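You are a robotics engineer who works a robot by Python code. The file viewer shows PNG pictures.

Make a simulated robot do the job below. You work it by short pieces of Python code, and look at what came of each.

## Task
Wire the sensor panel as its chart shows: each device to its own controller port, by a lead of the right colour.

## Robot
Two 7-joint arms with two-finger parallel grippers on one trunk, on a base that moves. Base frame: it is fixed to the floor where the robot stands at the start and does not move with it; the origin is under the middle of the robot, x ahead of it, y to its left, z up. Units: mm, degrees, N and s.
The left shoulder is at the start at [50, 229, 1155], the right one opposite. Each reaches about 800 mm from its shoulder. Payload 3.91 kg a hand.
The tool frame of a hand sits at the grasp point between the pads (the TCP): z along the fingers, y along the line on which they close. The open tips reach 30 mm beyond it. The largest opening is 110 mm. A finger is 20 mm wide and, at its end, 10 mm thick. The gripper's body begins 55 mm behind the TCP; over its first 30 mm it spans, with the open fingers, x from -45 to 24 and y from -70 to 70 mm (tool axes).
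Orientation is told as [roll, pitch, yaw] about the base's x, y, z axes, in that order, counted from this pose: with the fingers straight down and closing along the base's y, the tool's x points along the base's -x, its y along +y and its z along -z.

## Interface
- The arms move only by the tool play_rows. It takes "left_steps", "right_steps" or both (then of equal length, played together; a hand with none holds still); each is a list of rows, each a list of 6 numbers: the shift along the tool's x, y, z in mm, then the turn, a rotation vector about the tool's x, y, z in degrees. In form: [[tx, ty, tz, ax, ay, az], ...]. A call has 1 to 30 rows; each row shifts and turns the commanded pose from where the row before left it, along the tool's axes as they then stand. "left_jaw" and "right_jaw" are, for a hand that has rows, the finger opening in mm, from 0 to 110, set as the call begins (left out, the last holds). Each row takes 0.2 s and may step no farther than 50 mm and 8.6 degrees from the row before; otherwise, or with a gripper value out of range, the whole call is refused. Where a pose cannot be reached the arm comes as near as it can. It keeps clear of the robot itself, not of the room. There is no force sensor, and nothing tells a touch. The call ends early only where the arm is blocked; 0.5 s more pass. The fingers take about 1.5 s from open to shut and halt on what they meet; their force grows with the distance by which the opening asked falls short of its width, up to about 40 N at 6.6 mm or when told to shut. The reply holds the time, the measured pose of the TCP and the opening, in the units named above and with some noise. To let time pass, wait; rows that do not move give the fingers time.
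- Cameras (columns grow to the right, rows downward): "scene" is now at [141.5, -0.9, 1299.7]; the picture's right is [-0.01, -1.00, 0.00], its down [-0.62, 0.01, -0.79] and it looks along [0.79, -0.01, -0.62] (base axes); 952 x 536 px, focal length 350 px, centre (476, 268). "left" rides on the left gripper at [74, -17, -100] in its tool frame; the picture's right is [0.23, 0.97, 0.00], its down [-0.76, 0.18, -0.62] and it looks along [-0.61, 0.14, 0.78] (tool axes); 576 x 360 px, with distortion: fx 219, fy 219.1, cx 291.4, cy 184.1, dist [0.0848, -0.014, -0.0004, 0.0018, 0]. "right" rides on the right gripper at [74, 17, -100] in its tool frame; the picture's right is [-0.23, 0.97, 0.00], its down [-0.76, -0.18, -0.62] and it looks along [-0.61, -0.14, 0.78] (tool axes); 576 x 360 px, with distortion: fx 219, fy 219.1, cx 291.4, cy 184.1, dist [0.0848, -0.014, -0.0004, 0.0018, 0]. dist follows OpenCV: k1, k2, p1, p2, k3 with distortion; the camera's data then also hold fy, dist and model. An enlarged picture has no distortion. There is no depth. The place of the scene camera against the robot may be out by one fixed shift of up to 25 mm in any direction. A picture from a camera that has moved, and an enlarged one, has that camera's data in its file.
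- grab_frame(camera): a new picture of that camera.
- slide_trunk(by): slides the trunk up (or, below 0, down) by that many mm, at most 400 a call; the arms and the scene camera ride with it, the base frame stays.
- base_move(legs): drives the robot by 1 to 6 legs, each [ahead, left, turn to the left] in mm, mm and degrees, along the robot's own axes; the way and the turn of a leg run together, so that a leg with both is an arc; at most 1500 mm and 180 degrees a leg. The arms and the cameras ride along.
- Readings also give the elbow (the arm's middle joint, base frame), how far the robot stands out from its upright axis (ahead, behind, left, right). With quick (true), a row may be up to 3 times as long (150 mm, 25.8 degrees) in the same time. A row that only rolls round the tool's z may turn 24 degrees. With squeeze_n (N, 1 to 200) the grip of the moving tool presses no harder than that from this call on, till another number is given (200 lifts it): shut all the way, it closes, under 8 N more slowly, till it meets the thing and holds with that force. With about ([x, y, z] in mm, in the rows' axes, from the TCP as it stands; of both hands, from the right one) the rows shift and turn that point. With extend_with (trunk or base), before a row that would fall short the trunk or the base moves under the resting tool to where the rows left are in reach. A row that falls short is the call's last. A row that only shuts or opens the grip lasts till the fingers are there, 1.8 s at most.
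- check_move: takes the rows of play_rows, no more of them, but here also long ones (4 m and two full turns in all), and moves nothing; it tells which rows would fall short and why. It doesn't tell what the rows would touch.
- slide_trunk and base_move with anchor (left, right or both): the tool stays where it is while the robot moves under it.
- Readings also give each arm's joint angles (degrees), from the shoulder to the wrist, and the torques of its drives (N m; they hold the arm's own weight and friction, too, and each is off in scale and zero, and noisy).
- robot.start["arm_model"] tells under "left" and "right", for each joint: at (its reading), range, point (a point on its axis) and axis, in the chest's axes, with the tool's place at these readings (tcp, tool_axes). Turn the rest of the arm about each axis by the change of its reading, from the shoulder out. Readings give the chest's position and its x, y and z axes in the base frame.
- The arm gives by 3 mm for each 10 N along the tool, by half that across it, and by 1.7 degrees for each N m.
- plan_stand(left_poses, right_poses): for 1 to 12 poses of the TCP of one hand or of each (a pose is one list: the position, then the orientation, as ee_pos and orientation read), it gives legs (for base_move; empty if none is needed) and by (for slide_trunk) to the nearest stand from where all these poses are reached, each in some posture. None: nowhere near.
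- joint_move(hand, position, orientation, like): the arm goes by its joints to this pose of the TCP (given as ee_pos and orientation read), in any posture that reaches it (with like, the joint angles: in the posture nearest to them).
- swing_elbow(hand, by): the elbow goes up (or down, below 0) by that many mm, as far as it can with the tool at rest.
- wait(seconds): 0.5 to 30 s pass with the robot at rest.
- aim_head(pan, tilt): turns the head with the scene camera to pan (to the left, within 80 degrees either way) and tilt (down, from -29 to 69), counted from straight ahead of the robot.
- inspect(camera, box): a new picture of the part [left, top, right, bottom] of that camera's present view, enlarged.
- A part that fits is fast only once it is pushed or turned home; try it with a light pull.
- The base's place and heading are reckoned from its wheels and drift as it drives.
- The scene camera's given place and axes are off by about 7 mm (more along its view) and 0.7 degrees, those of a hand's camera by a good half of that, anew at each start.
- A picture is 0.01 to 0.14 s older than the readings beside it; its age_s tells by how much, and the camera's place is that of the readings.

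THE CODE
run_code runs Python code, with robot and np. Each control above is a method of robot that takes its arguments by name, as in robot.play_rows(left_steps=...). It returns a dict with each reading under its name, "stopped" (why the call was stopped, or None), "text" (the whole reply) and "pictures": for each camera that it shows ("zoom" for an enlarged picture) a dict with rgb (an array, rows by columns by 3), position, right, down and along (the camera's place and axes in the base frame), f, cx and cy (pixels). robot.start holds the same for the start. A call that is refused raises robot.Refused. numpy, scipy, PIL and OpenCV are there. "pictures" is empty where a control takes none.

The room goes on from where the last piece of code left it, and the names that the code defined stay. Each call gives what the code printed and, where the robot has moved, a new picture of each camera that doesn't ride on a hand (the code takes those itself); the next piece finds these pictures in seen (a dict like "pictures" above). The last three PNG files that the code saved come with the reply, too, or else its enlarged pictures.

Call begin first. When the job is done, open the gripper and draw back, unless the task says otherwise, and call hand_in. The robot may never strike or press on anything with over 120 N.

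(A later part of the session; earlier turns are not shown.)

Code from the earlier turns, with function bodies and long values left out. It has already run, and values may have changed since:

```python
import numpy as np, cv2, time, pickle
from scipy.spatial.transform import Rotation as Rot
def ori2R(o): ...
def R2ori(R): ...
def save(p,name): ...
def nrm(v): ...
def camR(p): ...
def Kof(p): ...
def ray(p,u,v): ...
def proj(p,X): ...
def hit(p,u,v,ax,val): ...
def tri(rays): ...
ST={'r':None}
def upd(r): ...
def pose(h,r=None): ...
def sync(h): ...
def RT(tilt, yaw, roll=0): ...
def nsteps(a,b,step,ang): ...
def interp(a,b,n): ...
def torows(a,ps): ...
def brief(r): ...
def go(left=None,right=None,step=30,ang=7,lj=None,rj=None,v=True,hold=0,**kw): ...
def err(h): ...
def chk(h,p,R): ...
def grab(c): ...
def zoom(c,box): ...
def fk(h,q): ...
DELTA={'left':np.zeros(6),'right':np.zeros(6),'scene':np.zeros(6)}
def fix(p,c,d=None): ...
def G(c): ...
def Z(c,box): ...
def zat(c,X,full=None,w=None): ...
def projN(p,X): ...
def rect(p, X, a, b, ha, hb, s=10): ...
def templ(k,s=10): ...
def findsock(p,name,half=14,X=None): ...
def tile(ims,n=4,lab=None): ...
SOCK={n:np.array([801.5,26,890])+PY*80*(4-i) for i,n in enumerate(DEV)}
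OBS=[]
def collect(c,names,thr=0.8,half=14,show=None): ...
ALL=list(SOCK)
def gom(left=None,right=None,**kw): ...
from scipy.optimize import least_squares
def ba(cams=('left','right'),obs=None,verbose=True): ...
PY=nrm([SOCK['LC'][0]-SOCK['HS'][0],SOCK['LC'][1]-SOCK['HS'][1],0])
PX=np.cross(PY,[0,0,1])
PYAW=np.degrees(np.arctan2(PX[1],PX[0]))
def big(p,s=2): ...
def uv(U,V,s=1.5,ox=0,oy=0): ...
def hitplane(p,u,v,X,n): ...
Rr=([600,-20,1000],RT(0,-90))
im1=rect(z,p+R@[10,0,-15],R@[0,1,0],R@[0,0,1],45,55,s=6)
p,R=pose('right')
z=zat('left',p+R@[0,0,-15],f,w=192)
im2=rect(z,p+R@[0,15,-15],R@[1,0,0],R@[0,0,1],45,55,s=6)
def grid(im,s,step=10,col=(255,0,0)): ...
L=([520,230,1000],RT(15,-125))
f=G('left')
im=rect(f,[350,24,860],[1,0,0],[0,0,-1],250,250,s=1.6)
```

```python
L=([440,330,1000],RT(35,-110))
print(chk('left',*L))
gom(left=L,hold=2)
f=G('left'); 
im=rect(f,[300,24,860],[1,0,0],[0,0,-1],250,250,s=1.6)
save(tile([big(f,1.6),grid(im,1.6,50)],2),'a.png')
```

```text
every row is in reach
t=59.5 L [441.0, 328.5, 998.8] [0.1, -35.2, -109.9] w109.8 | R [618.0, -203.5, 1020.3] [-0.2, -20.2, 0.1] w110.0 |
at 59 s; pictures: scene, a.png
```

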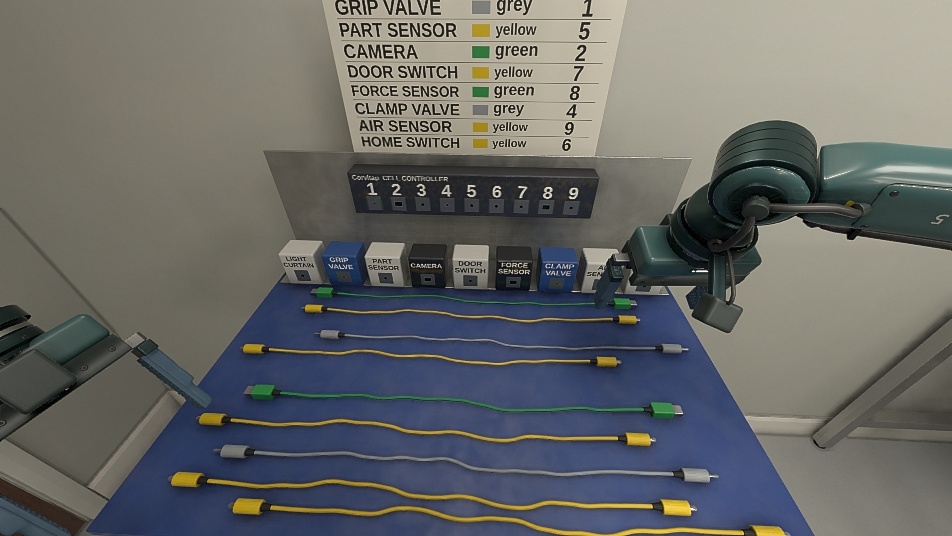

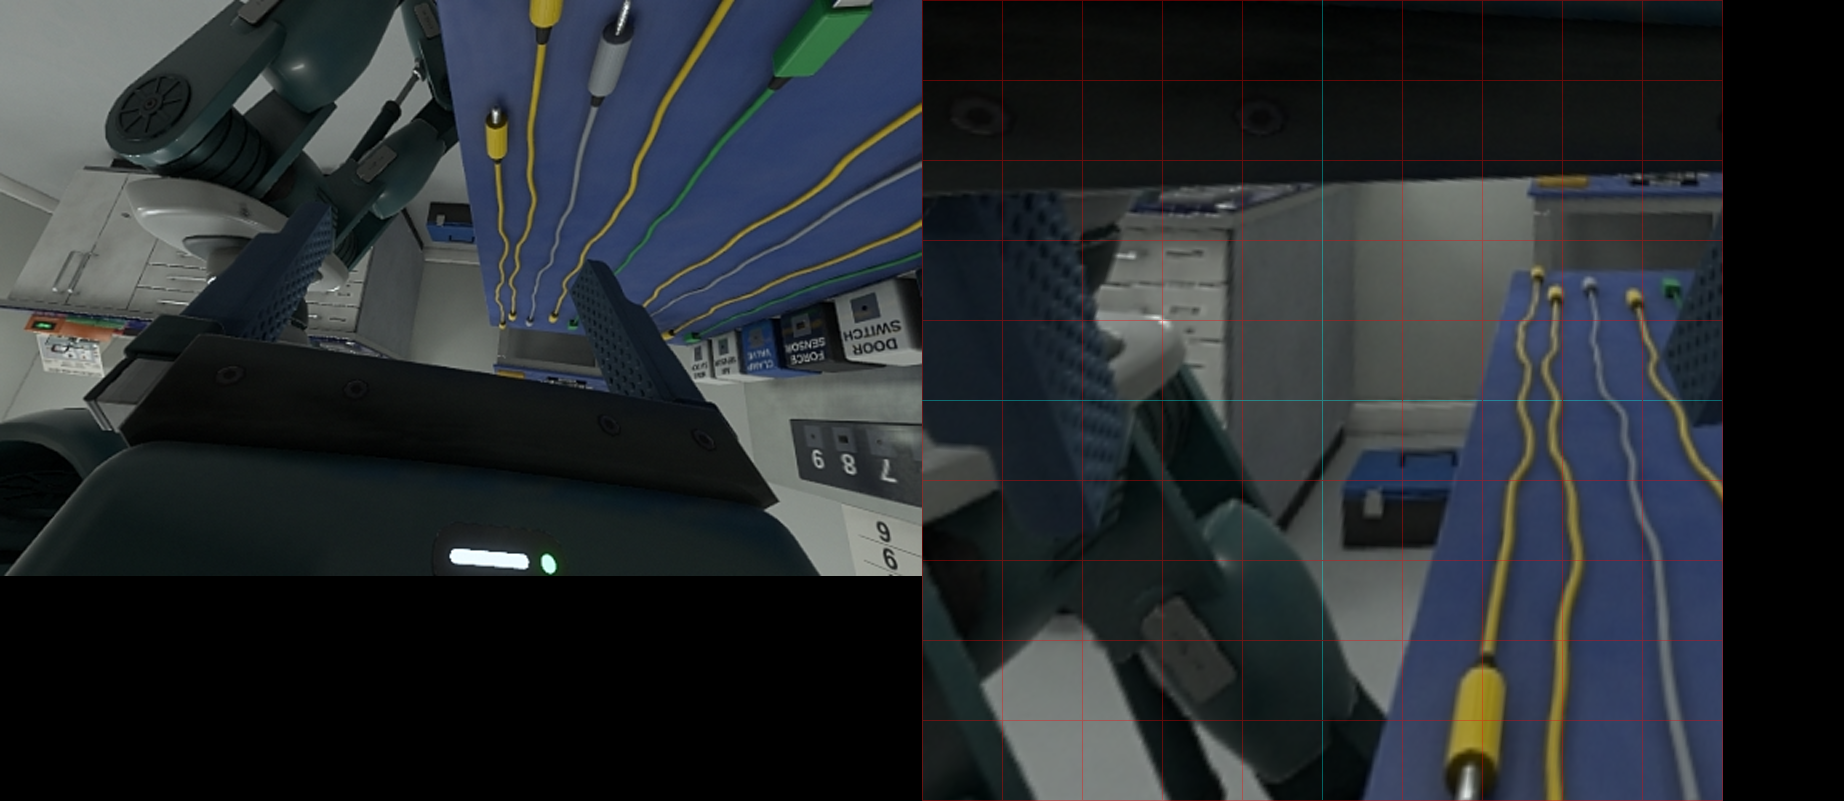

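```python
gom(left=([570,280,1020],RT(20,0)),right=([570,-230,1020],RT(20,0)))
r=upd(robot.base_move(legs=[[70,0,0]])); print(brief(r), r['robot x, y, heading'],r['chest position'])
gom(left=([640,200,960],RT(0,0)),right=([640,-150,960],RT(0,0)))
FI={'left':[],'right':[]}
def toolcam(h,p):
    # picture with its camera given in the tool frame (nominal mount, corrected)
    return p
for w in (70,40,14):
    go(lj=w,rj=w,hold=5,v=False)
    for h in FI:
        f=G(h); p,R=pose(h); ww=ST['r'][h+'_width']
        for s in (-1,1):
            X=p+R@[10,s*ww/2,28]; z=zat(h,X,f)
            FI[h].append((ww,s,z,p,R))
ims=[]
for h in FI:
    for ww,s,z,p,R in FI[h]:
        ims.append(grid(rect(z,p+R@[10,s*ww/2,30],R@[0,1,0],R@[0,0,1],14,14,s=10),10,5))
save(tile(ims,6,['%s %.1f %d'%(h,a[0],a[1]) for h in FI for a in FI[h]]),'a.png')
save(tile([FI['left'][4][2]['rgb'],FI['left'][5][2]['rgb'],FI['right'][4][2]['rgb'],FI['right'][5][2]['rgb']],2),'b.png')
```

```text
t=63.1 L [570.2, 280.5, 1020.1] [-0.2, -19.9, 0.2] w109.8 | R [572.2, -228.2, 1020.6] [0.3, -19.9, 0.0] w110.0 | 
t=64.4 L [642.0, 280.6, 1020.8] [-0.1, -19.8, -0.1] w109.8 | R [645.1, -228.1, 1021.7] [0.3, -19.8, 0.0] w110.0 |  [224.4, 25.0, 0.1] [223.9, 23.4, 1154.7]
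t=65.6 L [639.4, 199.5, 962.0] [0.1, -0.2, 0.1] w109.8 | R [639.8, -146.8, 958.4] [-0.2, 0.2, -0.2] w110.0 |
at 71 s; pictures: scene, a.png, b.png
```

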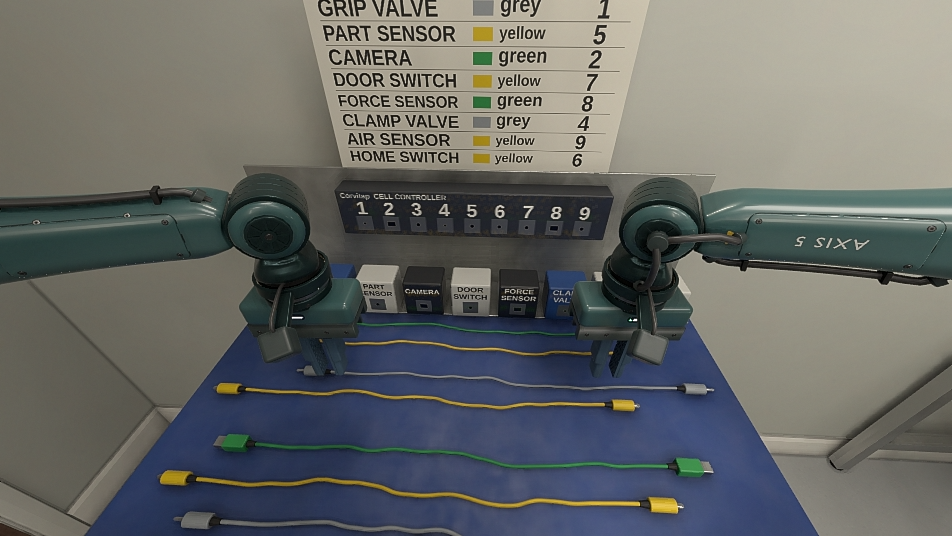

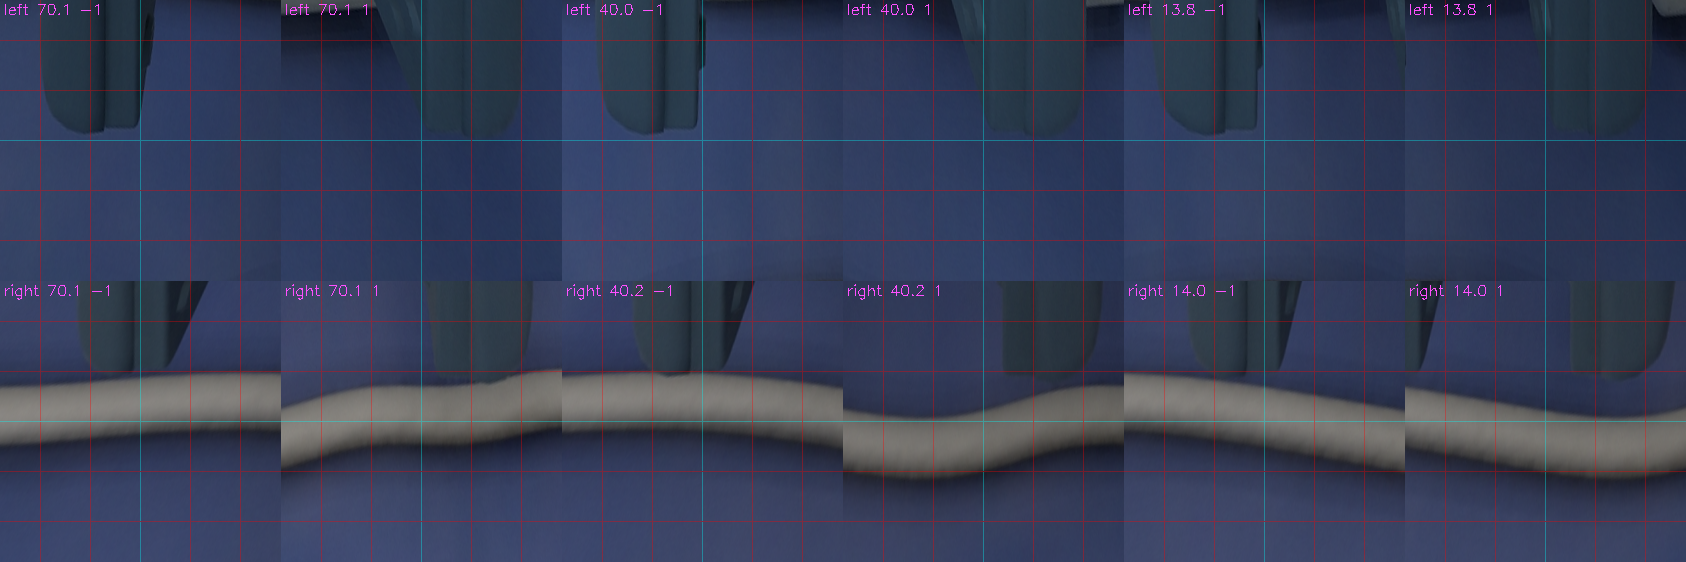

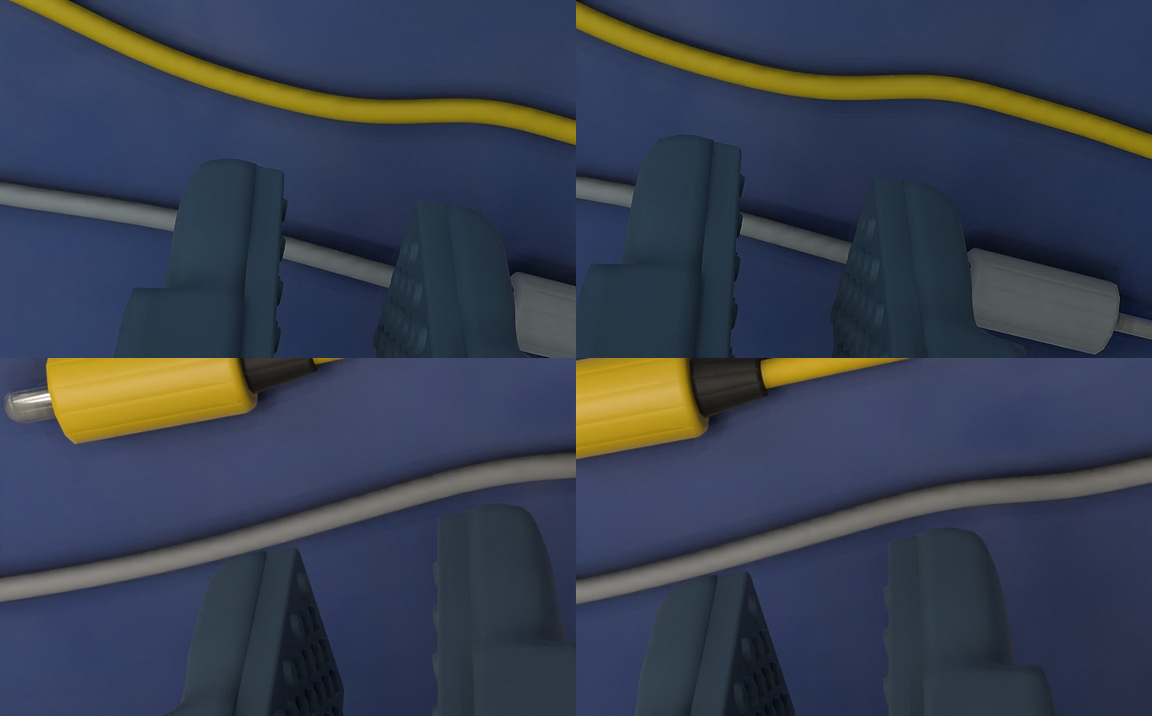

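```python
OBS0=list(OBS); OBS.clear()
gom(left=([660,300,1000],RT(30,0)),right=([650,-250,1000],RT(30,0)),lj=110,rj=110,hold=3)
print(collect('scene',ALL),collect('left',ALL),collect('right',ALL))
poses=[([750,340,930],22,-2.6,0),([745,190,925],22,-2.6,0),([790,180,1035],25,-2.6,0),([720,250,960],30,-50,0),([730,170,980],15,30,0),([720,200,1020],50,0,15),([770,260,1040],35,-45,0),([700,160,950],35,-10,-20)]
for p,t,y,ro in poses:
    L=(p,RT(t,y,ro)); Rr=([p[0]-12,50-p[1],p[2]],RT(t,-y-5.2,-ro))
    a,b=chk('left',*L),chk('right',*Rr)
    if 'every' not in a or 'every' not in b: print('skip',p,a,b); continue
    gom(left=L,right=Rr,hold=2,v=False)
    n0=len(OBS); print('  ',err('left')[0],err('right')[0],collect('left',ALL),collect('right',ALL))
    for o in OBS[n0:]: o['q']=ST['r'][o['c']+'_joint angles']
print(len(OBS))
save(tile([FI['left'][4][2]['rgb'],FI['left'][5][2]['rgb']],2),'a.png')
```

```text
t=72.9 L [662.5, 301.0, 1000.2] [0.0, -30.0, 0.1] w109.7 | R [649.2, -251.0, 1001.0] [0.5, -30.1, 0.1] w109.6 | 
['LC', 'GV', 'PS', 'P1', 'P3', 'P4', 'P5', 'P6', 'P7', 'P9'] ['LC', 'GV', 'CAM', 'DS', 'P5'] ['DS', 'FS', 'CV', 'AS', 'HS', 'P5', 'P6']
   [ 0.5  1.  -2.7] [-0.4  1.6 -1.6] ['LC', 'PS'] ['CV', 'HS']
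   [-2.5 -1.  -0.2] [ 0.9  0.  -1.3] ['LC', 'GV', 'PS', 'DS', 'P5'] ['DS', 'CV', 'AS', 'HS']
   [0.8 1.1 0.6] [ 0.1 -1.   3.6] ['LC', 'GV', 'PS', 'CAM', 'P1', 'P2', 'P3', 'P5', 'P6'] ['FS', 'CV', 'AS', 'HS', 'P5', 'P7', 'P8', 'P9']
skip [720, 250, 960] every row is in reach right hand would fall short: row 1 (row 1: joint 7 at its end (1 is at the shoulder); short by 5.0 mm and 2.0 degrees; another posture of the arm reaches the last pose; with extend_with the robot looks for a place from which the rows are in reach)
   [ 0.8 -1.6  0.5] [ 1.7 -0.7 -0.1] ['LC', 'GV', 'PS', 'CAM', 'DS'] ['FS', 'CV', 'AS', 'HS']
   [ 0.1 -1.6 -2.5] [-1.9  0.8 -1.5] ['LC', 'GV', 'PS', 'CAM', 'DS', 'P1', 'P2', 'P3', 'P6'] ['FS', 'CV', 'AS', 'HS', 'P4', 'P5', 'P8', 'P9']
skip [770, 260, 1040] every row is in reach right hand would fall short: row 1 (row 1: joint 7 at its end (1 is at the shoulder); short by 4.0 mm and 2.0 degrees; another posture of the arm reaches the last pose; with extend_with the robot looks for a place from which the rows are in reach)
   [-2.5  0.9  1.3] [-1.5 -1.6  0.6] ['PS', 'CAM', 'DS', 'FS', 'CV', 'AS', 'P7', 'P8', 'P9'] ['PS', 'CAM', 'DS', 'FS', 'CV', 'P1', 'P2', 'P3']
95
at 84 s; pictures: scene, a.png
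```

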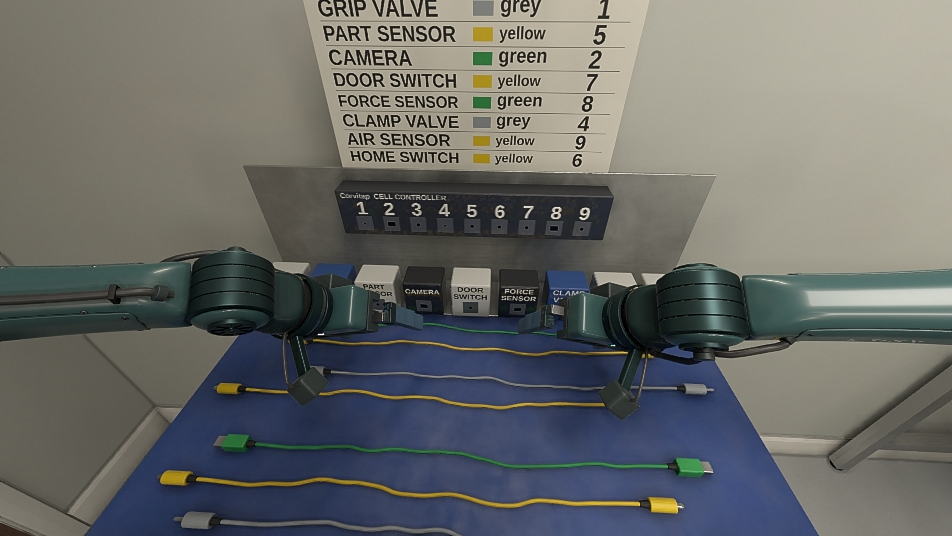

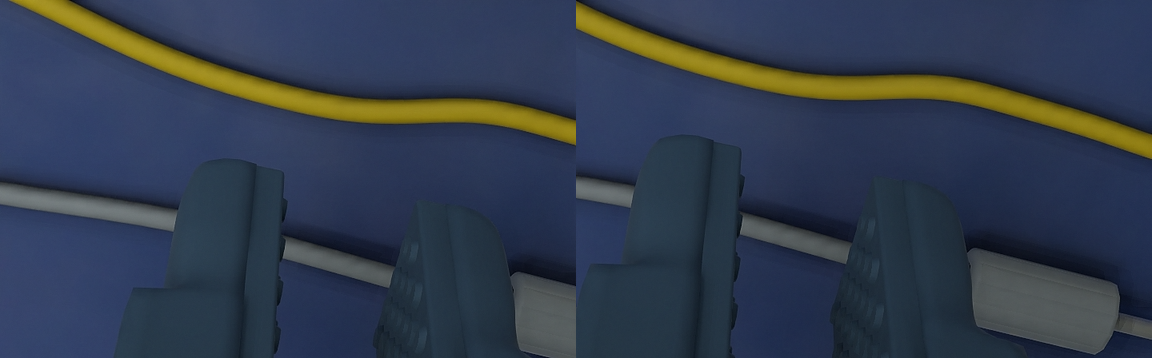

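```python
fo={'left':[(-.2,-1.3),(.2,-1.2),(-.5,-1.3),(.4,-1.1),(-.7,-1.1),(.8,-1.0)],'right':[(2.6,-5.3),(1.5,-4.4),(2.0,-5.1),(2.0,-4.7),(1.5,-5.1),(2.6,-4.8)]}
MOUNT={}
FOBS=[]
for h in FI:
    for (ww,s,z,p,R),(dy,dz) in zip(FI[h],fo[h]):
        Y=p+R@[10,s*ww/2+dy,30+dz]; d=nrm(camR(z).T@(Y-z['position']))
        FOBS.append((h,ww,s,d))
# nominal mounts (tool frame) from the last pictures
for h in FI:
    ps=[];Rs=[]
    for (ww,s,z,p,R) in FI[h]:
        ps.append(R.T@(z['raw']['position']-p)); Rs.append(R.T@camR(z['raw']))
    print(h,np.mean(ps,0)); print(np.round(Rot.from_matrix(Rs).mean().as_matrix(),4))
    MOUNT[h]=(np.mean(ps,0),Rot.from_matrix(Rs).mean().as_matrix())
names=list(SOCK)
def layout(a):
    x,y,z,yaw,sd,sp,dx,dy,dz=a
    px=np.array([np.cos(np.radians(yaw)),np.sin(np.radians(yaw)),0]); py=np.cross([0,0,1],px)
    return np.array([[x,y,z]+py*sd*(4-i) for i in range(9)]+[[x,y,z]+px*dx+py*(dy+sp*(4-i))+[0,0,dz] for i in range(9)])
def ba2(sig_t=0.6,sig_r=0.12,usef=True):
    cams=['left','right']
    obs=[dict(o,s=0) for o in OBS0 if o['c'] in cams]+[dict(o,s=1) for o in OBS if o['c'] in cams]
    views=sorted(set((o['t'],o['c']) for o in obs))
    ci=np.array([cams.index(o['c']) for o in obs]); ni=np.array([names.index(o['n']) for o in obs]); si=np.array([o['s'] for o in obs]); vi=np.array([views.index((o['t'],o['c'])) for o in obs])
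    P=np.array([o['p'] for o in obs]); Rr=np.array([o['R'] for o in obs]); D=np.array([o['d'] for o in obs])
    x0=np.concatenate([DELTA['left'],[0],DELTA['right'],[0],[797.7,26.6,887,-2.6,80,44,60,0,125],[0,0,0,0],[10,.7,29],np.zeros(6*len(views))])
    def unp(x): return x[:14].reshape(2,7),x[14:23],x[23:27],x[27:30],x[30:].reshape(-1,6)
    def res(x,full=False):
        d,a,sh,ff,V=unp(x)
        a0=a.copy(); a0[:4]+=sh
        X=np.where(si[:,None]==1,layout(a)[ni],layout(a0)[ni])
        D2=D.copy(); D2[:,:2]*=(1+d[ci,6]/100)[:,None]; D2/=np.linalg.norm(D2,axis=1)[:,None]
        o=P+np.einsum('nij,nj->ni',Rr,d[ci,:3])+V[vi,:3]; dr=Rot.from_rotvec(V[vi,3:],degrees=True).apply(np.einsum('nij,nj->ni',Rr,Rot.from_rotvec(d[ci,3:6],degrees=True).apply(D2)))
        w=X-o; e=w-dr*np.sum(w*dr,1)[:,None]
        ef=[]
        for h,ww,s,dd in FOBS:
            k=cams.index(h); mp,mR=MOUNT[h]; oo=mp+mR@d[k,:3]; dd=nrm(dd*[1+d[k,6]/100,1+d[k,6]/100,1]); r_=mR@Rot.from_rotvec(d[k,3:6],degrees=True).apply(dd)
            w=np.array([ff[0],s*(ww/2+ff[1]),ff[2]])-oo; ef.append(w-r_*(w@r_))
        ef=np.array(ef)
        if full: return e,ef
        return np.concatenate([e.ravel()/.15,ef.ravel()/.15*usef,(V/([sig_t]*3+[sig_r]*3)).ravel(),(d/[5,5,5,.6,.6,.6,1]).ravel(),(ff-[9.7,.7,29.3])/.7])
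    s=least_squares(res,x0,loss='soft_l1',f_scale=2)
    e,ef=res(s.x,True); d,a,sh,ff,V=unp(s.x)
    print('rms',np.sqrt(np.mean(np.sum(e**2,1))),'finger',np.sqrt(np.mean(np.sum(ef**2,1))),'cost',s.cost)
    print('delta',d,'\nlayout',a,'shift',sh,'ff',ff)
    return d,a,views,V
d,a,views,V=ba2(usef=False)
d,a,views,V=ba2()
for v_,vv in zip(views,V): print(v_,vv)
```

```text
left [  72.38  -17.54 -100.75]
[[ 0.23 -0.76 -0.61]
 [ 0.97  0.18  0.14]
 [-0.   -0.62  0.78]]
right [ 72.01  18.2  -99.51]
[[-0.23 -0.76 -0.61]
 [ 0.97 -0.18 -0.14]
 [ 0.   -0.62  0.78]]
rms 0.035125080850587485 finger 2.1633677699987364 cost 44.4660989890355
delta [[ 0.56 -2.83 -8.07  0.21  0.78  0.04  0.11]
 [ 5.85 -3.05  0.14  0.22 -0.25 -0.33 -0.07]] 
layout [798.05  27.89 887.4   -2.38  80.    44.    59.82  -0.   125.06] shift [-0.46  0.64 -0.08 -0.02] ff [ 9.7  0.7 29.3]
rms 0.038836182019654414 finger 0.0848882924144212 cost 60.40770678887494
delta [[ 0.3  -3.01 -8.73  0.23  0.77  0.05  0.14]
 [ 3.46 -2.8   0.05  0.24 -0.29 -0.32  0.13]] 
layout [798.02  26.54 886.84  -2.43  80.36  44.2   60.13  -0.   125.6 ] shift [-0.23  0.65 -0.27  0.01] ff [ 8.68  0.88 29.61]
(22.0, 'left') [-0.14  0.59  0.18  0.08 -0.02  0.02]
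(22.0, 'right') [ 0.38  0.78 -0.2  -0.06  0.    0.08]
(23.7, 'left') [ 0.56 -0.92  0.23 -0.07 -0.06  0.01]
(23.7, 'right') [ 0.68  0.68  0.27 -0.   -0.08  0.02]
(27.0, 'left') [-0.1   0.15  0.06 -0.02  0.01  0.05]
(27.0, 'right') [-0.28  0.12 -0.54  0.    0.09 -0.01]
(28.6, 'left') [ 0.38  0.16 -0.35  0.07  0.   -0.  ]
(28.6, 'right') [-0.6   0.22  0.55 -0.02 -0.    0.05]
(30.9, 'left') [-0.29 -0.76  0.03  0.01  0.03 -0.05]
(30.9, 'right') [ 0.83 -0.32 -0.44  0.03 -0.01  0.01]
(32.9, 'left') [ 0.32  0.15 -0.38 -0.03  0.05 -0.01]
(32.9, 'right') [-1.01 -0.27  0.38  0.04 -0.06  0.06]
(35.4, 'left') [ 0.5   0.09  0.11 -0.03 -0.02 -0.  ]
(35.4, 'right') [-0.07  0.24  1.21  0.05 -0.02  0.02]
(37.4, 'left') [-0.59 -0.99  0.35 -0.05 -0.08 -0.06]
(37.4, 'right') [-0.91 -0.26 -0.09 -0.   -0.04 -0.04]
(39.4, 'left') [-0.47  0.43 -0.95 -0.    0.08  0.01]
(39.4, 'right') [ 0.68 -0.35 -0.28 -0.01 -0.01 -0.06]
(72.9, 'left') [-1.02  0.72  0.49  0.02 -0.02  0.01]
(72.9, 'right') [-1.21 -0.32  0.39  0.01  0.02  0.07]
(74.6, 'left') [ 0.11  0.04  0.05  0.02 -0.01  0.  ]
(74.6, 'right') [-0.19  0.17 -0.23  0.01  0.04  0.03]
(76.3, 'left') [ 1.27 -0.51 -0.1  -0.02 -0.03 -0.09]
(76.3, 'right') [-0.19 -0.33 -0.   -0.02  0.01 -0.04]
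(77.7, 'left') [ 1.32 -0.93  0.13 -0.03 -0.04  0.06]
(77.7, 'right') [-0.86  0.97 -0.67  0.03  0.08  0.13]
(79.4, 'left') [-0.59 -0.49  0.55 -0.06  0.01 -0.01]
(79.4, 'right') [ 1.05 -0.85 -0.16 -0.04 -0.08  0.08]
(81.7, 'left') [-0.05 -0.37 -0.47  0.02  0.07  0.04]
(81.7, 'right') [ 0.45  1.32 -0.23  0.03  0.06  0.02]
(83.5, 'left') [-0.52  0.36 -0.69 -0.01  0.06 -0.07]
(83.5, 'right') [ 0.82  0.58  1.14 -0.   -0.05 -0.03]
at 84 s; pictures: none, as the robot has not moved
```

```python
_lay=layout
def layout(a):
    a=np.array(a,float); a[4:]=a[4:]*1e-6+[80,44,60,0,125]; return _lay(a)
d,a,views,V=ba2()
DELTA['left']=d[0,:6].copy(); DELTA['right']=d[1,:6].copy()
LAY=a[:4].copy()
def setlayout(l):
    global PX,PY,PYAW,LAY
    LAY=np.array(l,float)
    for n,X in zip(names,_lay(list(l)+[80,44,60,0,125])): SOCK[n]=X
    PYAW=l[3]; PX=np.array([np.cos(np.radians(PYAW)),np.sin(np.radians(PYAW)),0]); PY=np.cross([0,0,1],PX)
setlayout(LAY)
gom(left=([620,330,1050],RT(20,0)),right=([560,-260,1120],RT(40,0)))
q=ST['r']['right_joint angles']; print(q)
like=q[:4]+[q[4]+180,-q[5],q[6]+180]
try:
    r=upd(robot.joint_move(hand='right',position=[560,-260,1120],orientation=list(map(float,R2ori(RT(40,0)))),like=like)); print(r['text'])
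except robot.Refused as e: print('refused',e)
```

```text
rms 0.03883614091448922 finger 0.08488811790187427 cost 60.40770679475564
delta [[ 0.3  -3.01 -8.73  0.23  0.77  0.05  0.14]
 [ 3.46 -2.8   0.05  0.24 -0.29 -0.32  0.13]] 
layout [   798.02     26.54    886.84     -2.43 360939.39 203347.22 127104.16  -3892.6  603738.45] shift [-0.23  0.65 -0.27  0.01] ff [ 8.68  0.88 29.61]
t=85.2 L [648.6, 274.0, 1015.6] [-7.9, -24.2, 0.5] w109.7 | R [612.8, -200.5, 1054.1] [10.0, -37.4, -3.5] w109.6 | 
[121.8, 74.7, -111.1, 143.9, -110.8, 68.7, -105.3]
refused it found no way there; nothing moved
at 85 s; pictures: scene
```

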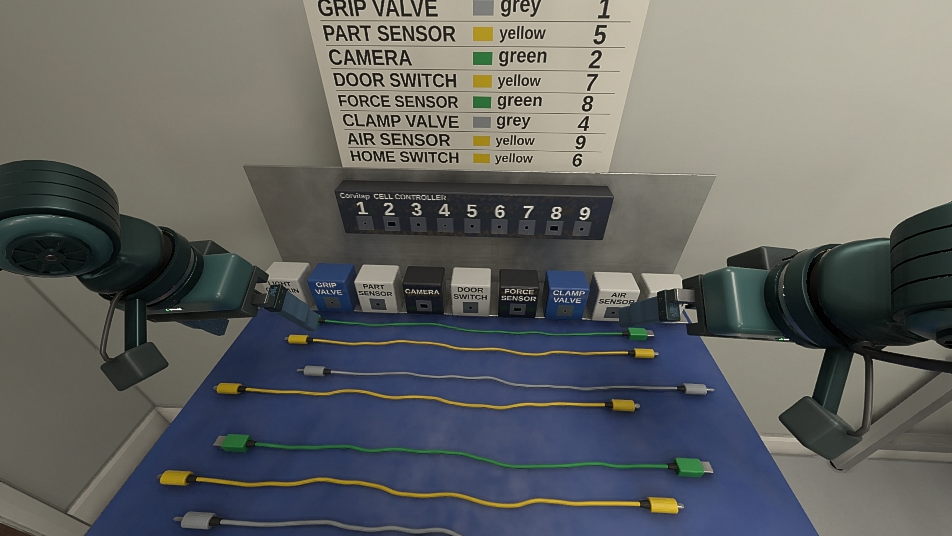

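```python
print(ST['r']['text'][:600]); print([k for k in ST['r']])
def layout(a):
    a=np.array(a,float); a[4:]=[80,44,60,0,125]; return _lay(a)
d,a,views,V=ba2()
DELTA['left']=d[0,:6].copy(); DELTA['right']=d[1,:6].copy(); setlayout(a[:4])
_go=go
def go(left=None,right=None,tol=9,**kw):
    r=_go(left=left,right=right,**kw)
    for h,t in (('left',left),('right',right)):
        if t is not None:
            e,a=err(h)
            if np.linalg.norm(e)>tol or np.linalg.norm(a)>2.5:
                print(r['text'][:1800]); sync('left'); sync('right'); raise RuntimeError('%s short %s %s'%(h,e,a))
    return r
print(chk('right',[680,-260,1120],RT(50,0)))
gom(left=([640,330,1050],RT(20,0)),right=([680,-260,1120],RT(50,0)))
q=ST['r']['right_joint angles']; print(q)
like=q[:4]+[q[4]+180,-q[5],q[6]+180]
```

```text
time_s: 85.2
left_ee_pos: [648.6, 274.0, 1015.6]
left_orientation: [-7.9, -24.2, 0.5]
left_width: 109.7
left_joint angles: [112.7, 70.0, -108.7, 128.1, 81.1, -67.9, 58.8]
left_joint torques: [8.4, -2.54, 3.86, -1.9, -0.24, 0.15, 0.14]
left_elbow: [387.0, 538.6, 1196.9]
right_ee_pos: [612.8, -200.5, 1054.1]
right_orientation: [10.0, -37.4, -3.5]
right_width: 109.6
right_joint angles: [121.8, 74.7, -111.1, 143.9, -110.8, 68.7, -105.3]
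right_joint torques: [6.04, -4.19, 5.0, -1.52, -0.41, -0.14, -0.05]
right_elbow: [368.3, -498.4, 1202.7]
right hand out of reach, approached as far as the arm can:
['stopped', 'text', 'time_s', 'left_ee_pos', 'left_orientation', 'left_width', 'left_joint angles', 'left_joint torques', 'left_elbow', 'right_ee_pos', 'right_orientation', 'right_width', 'right_joint angles', 'right_joint torques', 'right_elbow', 'right hand out of reach, approached as far as the arm can', "left joints allow a turn about the tool's z of", "right joints allow a turn about the tool's z of", 'trunk travel left (down, up)', 'robot x, y, heading', 'stands out', 'chest position', 'chest axes', 'head pan, tilt', 'pictures']
rms 0.03738179939189942 finger 0.14484891576236486 cost 77.3528046802493
delta [[-0.01 -3.17 -8.36  0.28  0.81  0.06  0.1 ]
 [ 3.71 -2.97  0.27  0.29 -0.3  -0.33 -0.  ]] 
layout [797.43  26.6  887.01  -2.41 103.66  16.19  49.2   -4.69  92.71] shift [-0.3   0.6  -0.18  0.01] ff [ 8.2   1.01 30.89]
every row is in reach
t=86.4 L [639.9, 330.4, 1052.5] [0.0, -20.1, 0.3] w109.7 | R [678.6, -263.5, 1122.2] [-0.4, -50.0, 0.0] w109.6 | 
[125.1, 76.4, -108.2, 133.5, -116.7, 70.3, -117.2]
at 86 s; pictures: scene
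```

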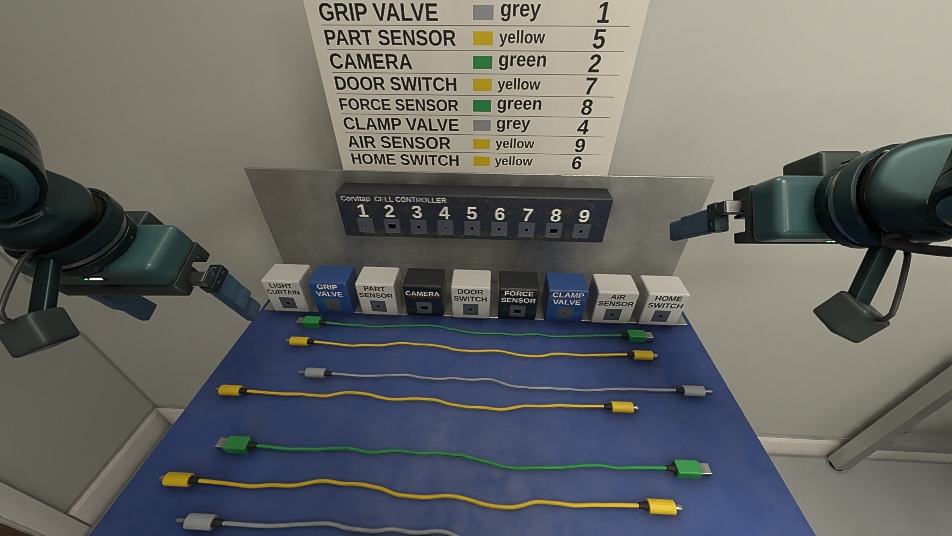

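```python
def fkw(h,q):
    r=ST['r']; C=np.array(r['chest axes']).T
    p,R,pts=fk(h,q); return C@p+r['chest position'],C@R,[C@x+r['chest position'] for x in pts]
q=np.array(ST['r']['right_joint angles'])
qa=q.copy(); qa[5]=8
qb=q.copy(); qb[4]+=180; qb[5]=-8; qb[6]+=180
qc=qb.copy(); qc[5]=-q[5]
for qq in (qa,qb,qc):
    p,R,_=fkw('right',qq); print(p,R2ori(R))
    try:
        r=upd(robot.joint_move(hand='right',position=p.tolist(),orientation=R2ori(R).tolist(),like=qq.tolist())); print(brief(r),r['right_joint angles'])
    except robot.Refused as e: print('refused',e); break
sync('right')
```

```text
[ 651.86 -113.15 1246.43] [ 90.91 -70.4  -39.35]
t=88.4 L [639.9, 330.0, 1052.2] [0.1, -20.1, 0.3] w109.7 | R [652.4, -112.8, 1246.7] [91.3, -70.1, -39.6] w109.6 |  [130.0, 75.9, -113.9, 133.4, -121.8, 6.4, -111.6]
[ 652.67 -113.34 1247.72] [ 90.92 -70.39 -39.34]
t=93.0 L [639.9, 329.9, 1052.3] [0.1, -20.1, 0.3] w109.7 | R [653.0, -113.8, 1248.2] [91.0, -70.4, -39.7] w109.6 |  [127.7, 76.0, -110.8, 133.2, 61.0, -7.5, 65.5]
[ 679.91 -262.74 1122.97] [ -0.65 -49.99   0.06]
t=95.1 L [639.8, 330.0, 1052.3] [0.1, -20.1, 0.3] w109.7 | R [680.6, -263.3, 1123.0] [-0.5, -50.2, 0.1] w109.6 |  [126.9, 76.1, -110.8, 133.6, 62.6, -69.4, 63.5]
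at 95 s; pictures: scene
```

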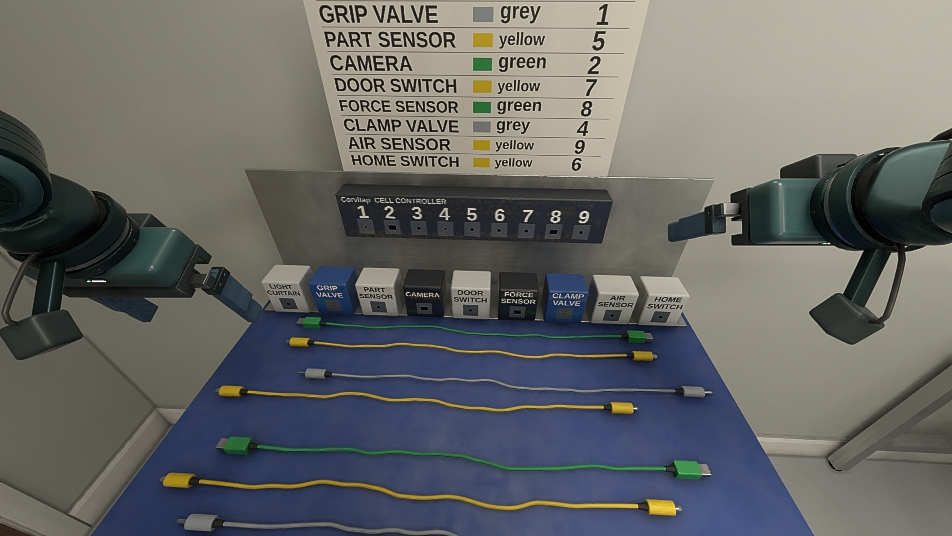

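```python
src4 = r'''
FILLED=set()
def corr(p,C):
    # apply a world correction C=(pivot,t,Rw)
    if C is None: return p
    q=dict(p); o,t,Rw=C
    q['position']=o+t+Rw@(p['position']-o)
    for k in ('right','down','along'): q[k]=Rw@p[k]
    return q
def cpose(h,C):
    p,R=pose(h)
    if C is None: return p,R
    o,t,Rw=C; return o+t+Rw@(p-o),Rw@R
def sightings(c,nms,thr=0.85,half=9,f=None,maxd=1e9,show=None):
    f=f or G(c); H,W=f['rgb'].shape[:2]; out=[]
    for n in nms:
        if n in FILLED: continue
        cc=camR(f).T@(SOCK[n]-f['position'])
        if cc[2]<0.4*np.linalg.norm(cc) or np.linalg.norm(cc)>maxd: continue
        u,v=proj(f,SOCK[n])
        if not(8<u<W-8 and 8<v<H-8): continue
        if c!='scene' and v>205+(u-120 if c=='left' else W-120-u)*0.12 and 70<u<500: continue
        z=zat(c,SOCK[n],f); Y,sc,im=findsock(z,n,half)
        if show is not None: show.append((im,'%s %s %.2f'%(c,n,sc)))
        if sc>thr: out.append((n,nrm(Y-z['position']),z['position']))
    return out
def locate(c,nms=None,st=1.0,sr=0.12,v=True,**kw):
    f=G(c); S=sightings(c,nms or list(SOCK),f=f,**kw); o=f['position']
    if not S:
        print('no sockets seen by',c); return None
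    X=np.array([SOCK[s[0]] for s in S]); D=np.array([s[1] for s in S]); O=np.array([s[2] for s in S])
    def res(x,full=False):
        dr=Rot.from_rotvec(x[3:],degrees=True).apply(D); w=X-(O+x[:3]); e=w-dr*np.sum(w*dr,1)[:,None]
        if full: return e
        return np.concatenate([e.ravel()/0.08,x[:3]/st,x[3:]/sr])
    s=least_squares(res,np.zeros(6),loss='soft_l1',f_scale=2)
    if v: print('locate',c,[q[0] for q in S],s.x,'res max %.2f'%np.linalg.norm(res(s.x,True),axis=1).max())
    return (o,s.x[:3],Rot.from_rotvec(s.x[3:],degrees=True).as_matrix())
'''
open('h4.py','w').write(src4); exec(src4)
gom(right=([640,-300,1050],RT(20,0)))
C=locate('scene',half=18,st=20,sr=1,thr=.8)
f=grab('scene'); R=camR(f)
DELTA['scene']=np.concatenate([R.T@C[1],Rot.from_matrix(R.T@C[2]@R).as_rotvec(degrees=True)]); print(DELTA['scene'])
C=locate('scene',st=20,sr=1,thr=.8)
def topview(z=867.5,s=1.6,c=(620,40),ha=420,hb=240):
    f=G('scene'); out=None
    X=np.array([c[0],c[1],z]); 
    out=rect(f,X,[0,-1,0],[-1,0,0],ha,hb,s)
    for bx in ([100,290,480,536],[470,290,850,536]):
        zz=Z('scene',bx); im=rect(zz,X,[0,-1,0],[-1,0,0],ha,hb,s)
        m=rect(dict(zz,rgb=np.full_like(zz['rgb'],255)),X,[0,-1,0],[-1,0,0],ha,hb,s)==255
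        out=np.where(m,im,out)
    out=np.ascontiguousarray(out); o=out.copy(); h,w=out.shape[:2]
    for y in range(-400,501,50):
        u=int(round(w//2+(c[1]-y)*s)); cv2.line(o,(u,0),(u,h),(255,255,255),1); cv2.putText(out,str(y),(u+2,12),0,.4,(255,0,0),1);cv2.putText(o,str(y),(u+2,12),0,.4,(255,0,0),1)
    for x in range(350,901,50):
        v=int(round(h//2+(c[0]-x)*s)); cv2.line(o,(0,v),(w,v),(255,255,255),1); cv2.putText(out,str(x),(2,v-2),0,.4,(255,0,0),1);cv2.putText(o,str(x),(2,v-2),0,.4,(255,0,0),1)
    return cv2.addWeighted(out,.82,o,.18,0)
save(topview(),'a.png')
```

```text
t=96.5 L [639.9, 330.0, 1052.2] [0.1, -20.1, 0.3] w109.7 | R [638.6, -299.1, 1049.9] [0.0, -19.6, -0.1] w109.6 | 
locate scene ['LC', 'GV', 'PS', 'CAM', 'DS', 'FS', 'CV', 'AS', 'HS', 'P1', 'P2', 'P3', 'P4', 'P5', 'P6', 'P7', 'P8', 'P9'] [  0.12 -10.54   4.86  -0.05  -0.28   0.2 ] res max 0.06
[10.54 -3.88 -2.93  0.28 -0.13 -0.17]
locate scene ['LC', 'GV', 'PS', 'CAM', 'DS', 'FS', 'CV', 'AS', 'HS', 'P1', 'P2', 'P3', 'P4', 'P5', 'P6', 'P7', 'P8', 'P9'] [-0.05  0.04 -0.04 -0.   -0.01 -0.  ] res max 0.05
at 96 s; pictures: scene, a.png
```

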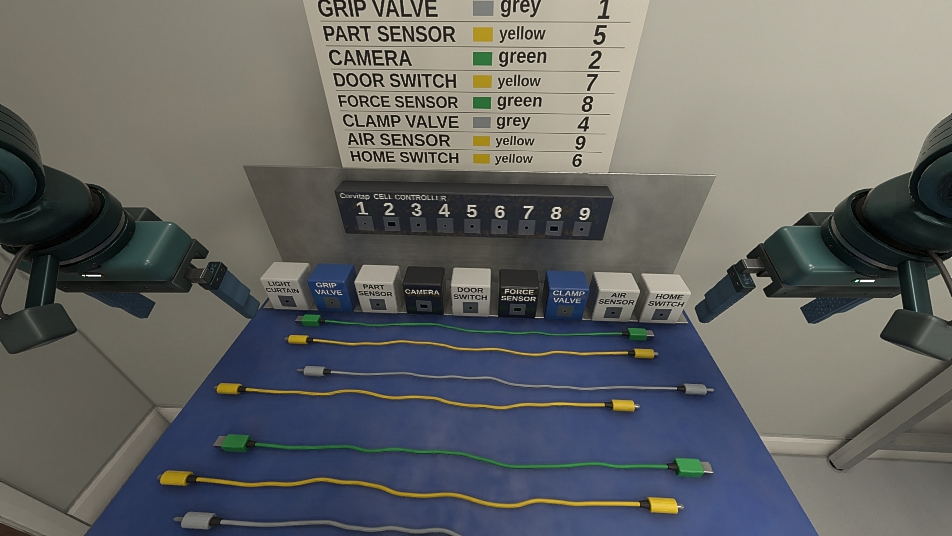

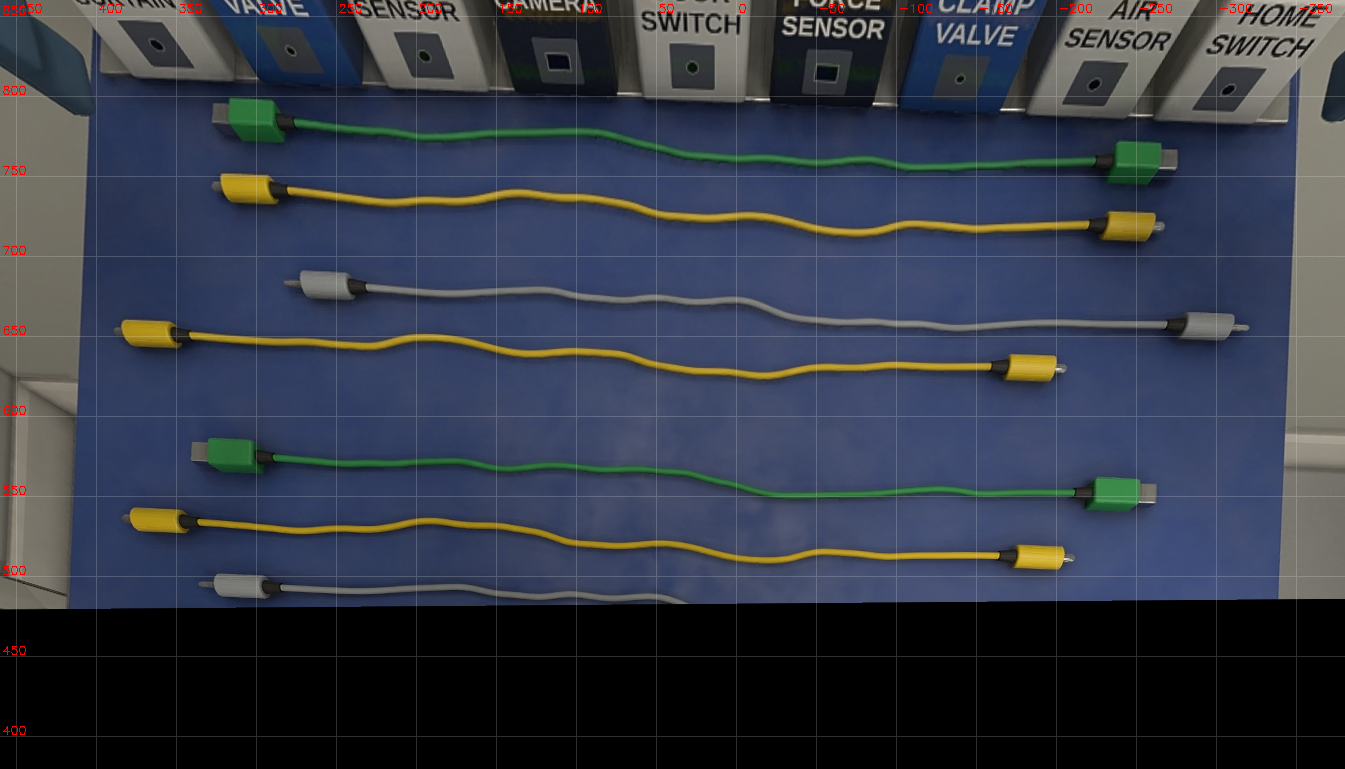

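```python
PLG={'u':np.array([784,300,868.]),'y':np.array([742,303,868.]),'g':np.array([681.5,256,868.])}
views=[]
for L in (([680,305,925],RT(35,0)),([740,300,960],RT(-12,0))):
    print(chk('left',*L))
gom(left=([670,305,925],RT(35,0)),hold=2)
C=locate('left'); f=G('left')
VA={k:corr(zat('left',X,f,w=96 if k!='g' else 160),C) for k,X in PLG.items()}
gom(left=([700,300,1000],RT(10,0)),v=False)
gom(left=([725,305,945],RT(-5,0)),hold=2)
C=locate('left'); f=G('left')
VB={k:corr(zat('left',X,f,w=110),C) for k,X in PLG.items()}
print(f['position'])
ims=[]
for k,X in PLG.items():
    ims.append(grid(rect(VA[k],X,-PY,[0,0,-1],32,16,s=12),12,5))
    ims.append(grid(rect(VB[k],X,-PY,-PX,32,16,s=12),12,5))
save(tile(ims,2),'a.png')
```

```text
every row is in reach
every row is in reach
t=98.2 L [671.3, 305.2, 924.5] [0.1, -34.9, -0.4] w109.7 | R [638.9, -299.2, 1050.3] [-0.1, -19.8, -0.1] w109.6 | 
locate left ['LC', 'GV', 'CAM', 'P4'] [-0.13 -0.57  1.18  0.02 -0.03 -0.01] res max 0.03
t=100.7 L [727.9, 304.5, 946.0] [0.2, 4.6, 0.0] w109.7 | R [638.9, -299.4, 1050.0] [-0.1, -19.8, -0.1] w109.6 | 
locate left ['LC', 'GV', 'CAM'] [-0.53 -0.11 -0.49  0.01  0.04  0.02] res max 0.02
[ 656.01  286.74 1057.15]
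at 101 s; pictures: scene, a.png
```

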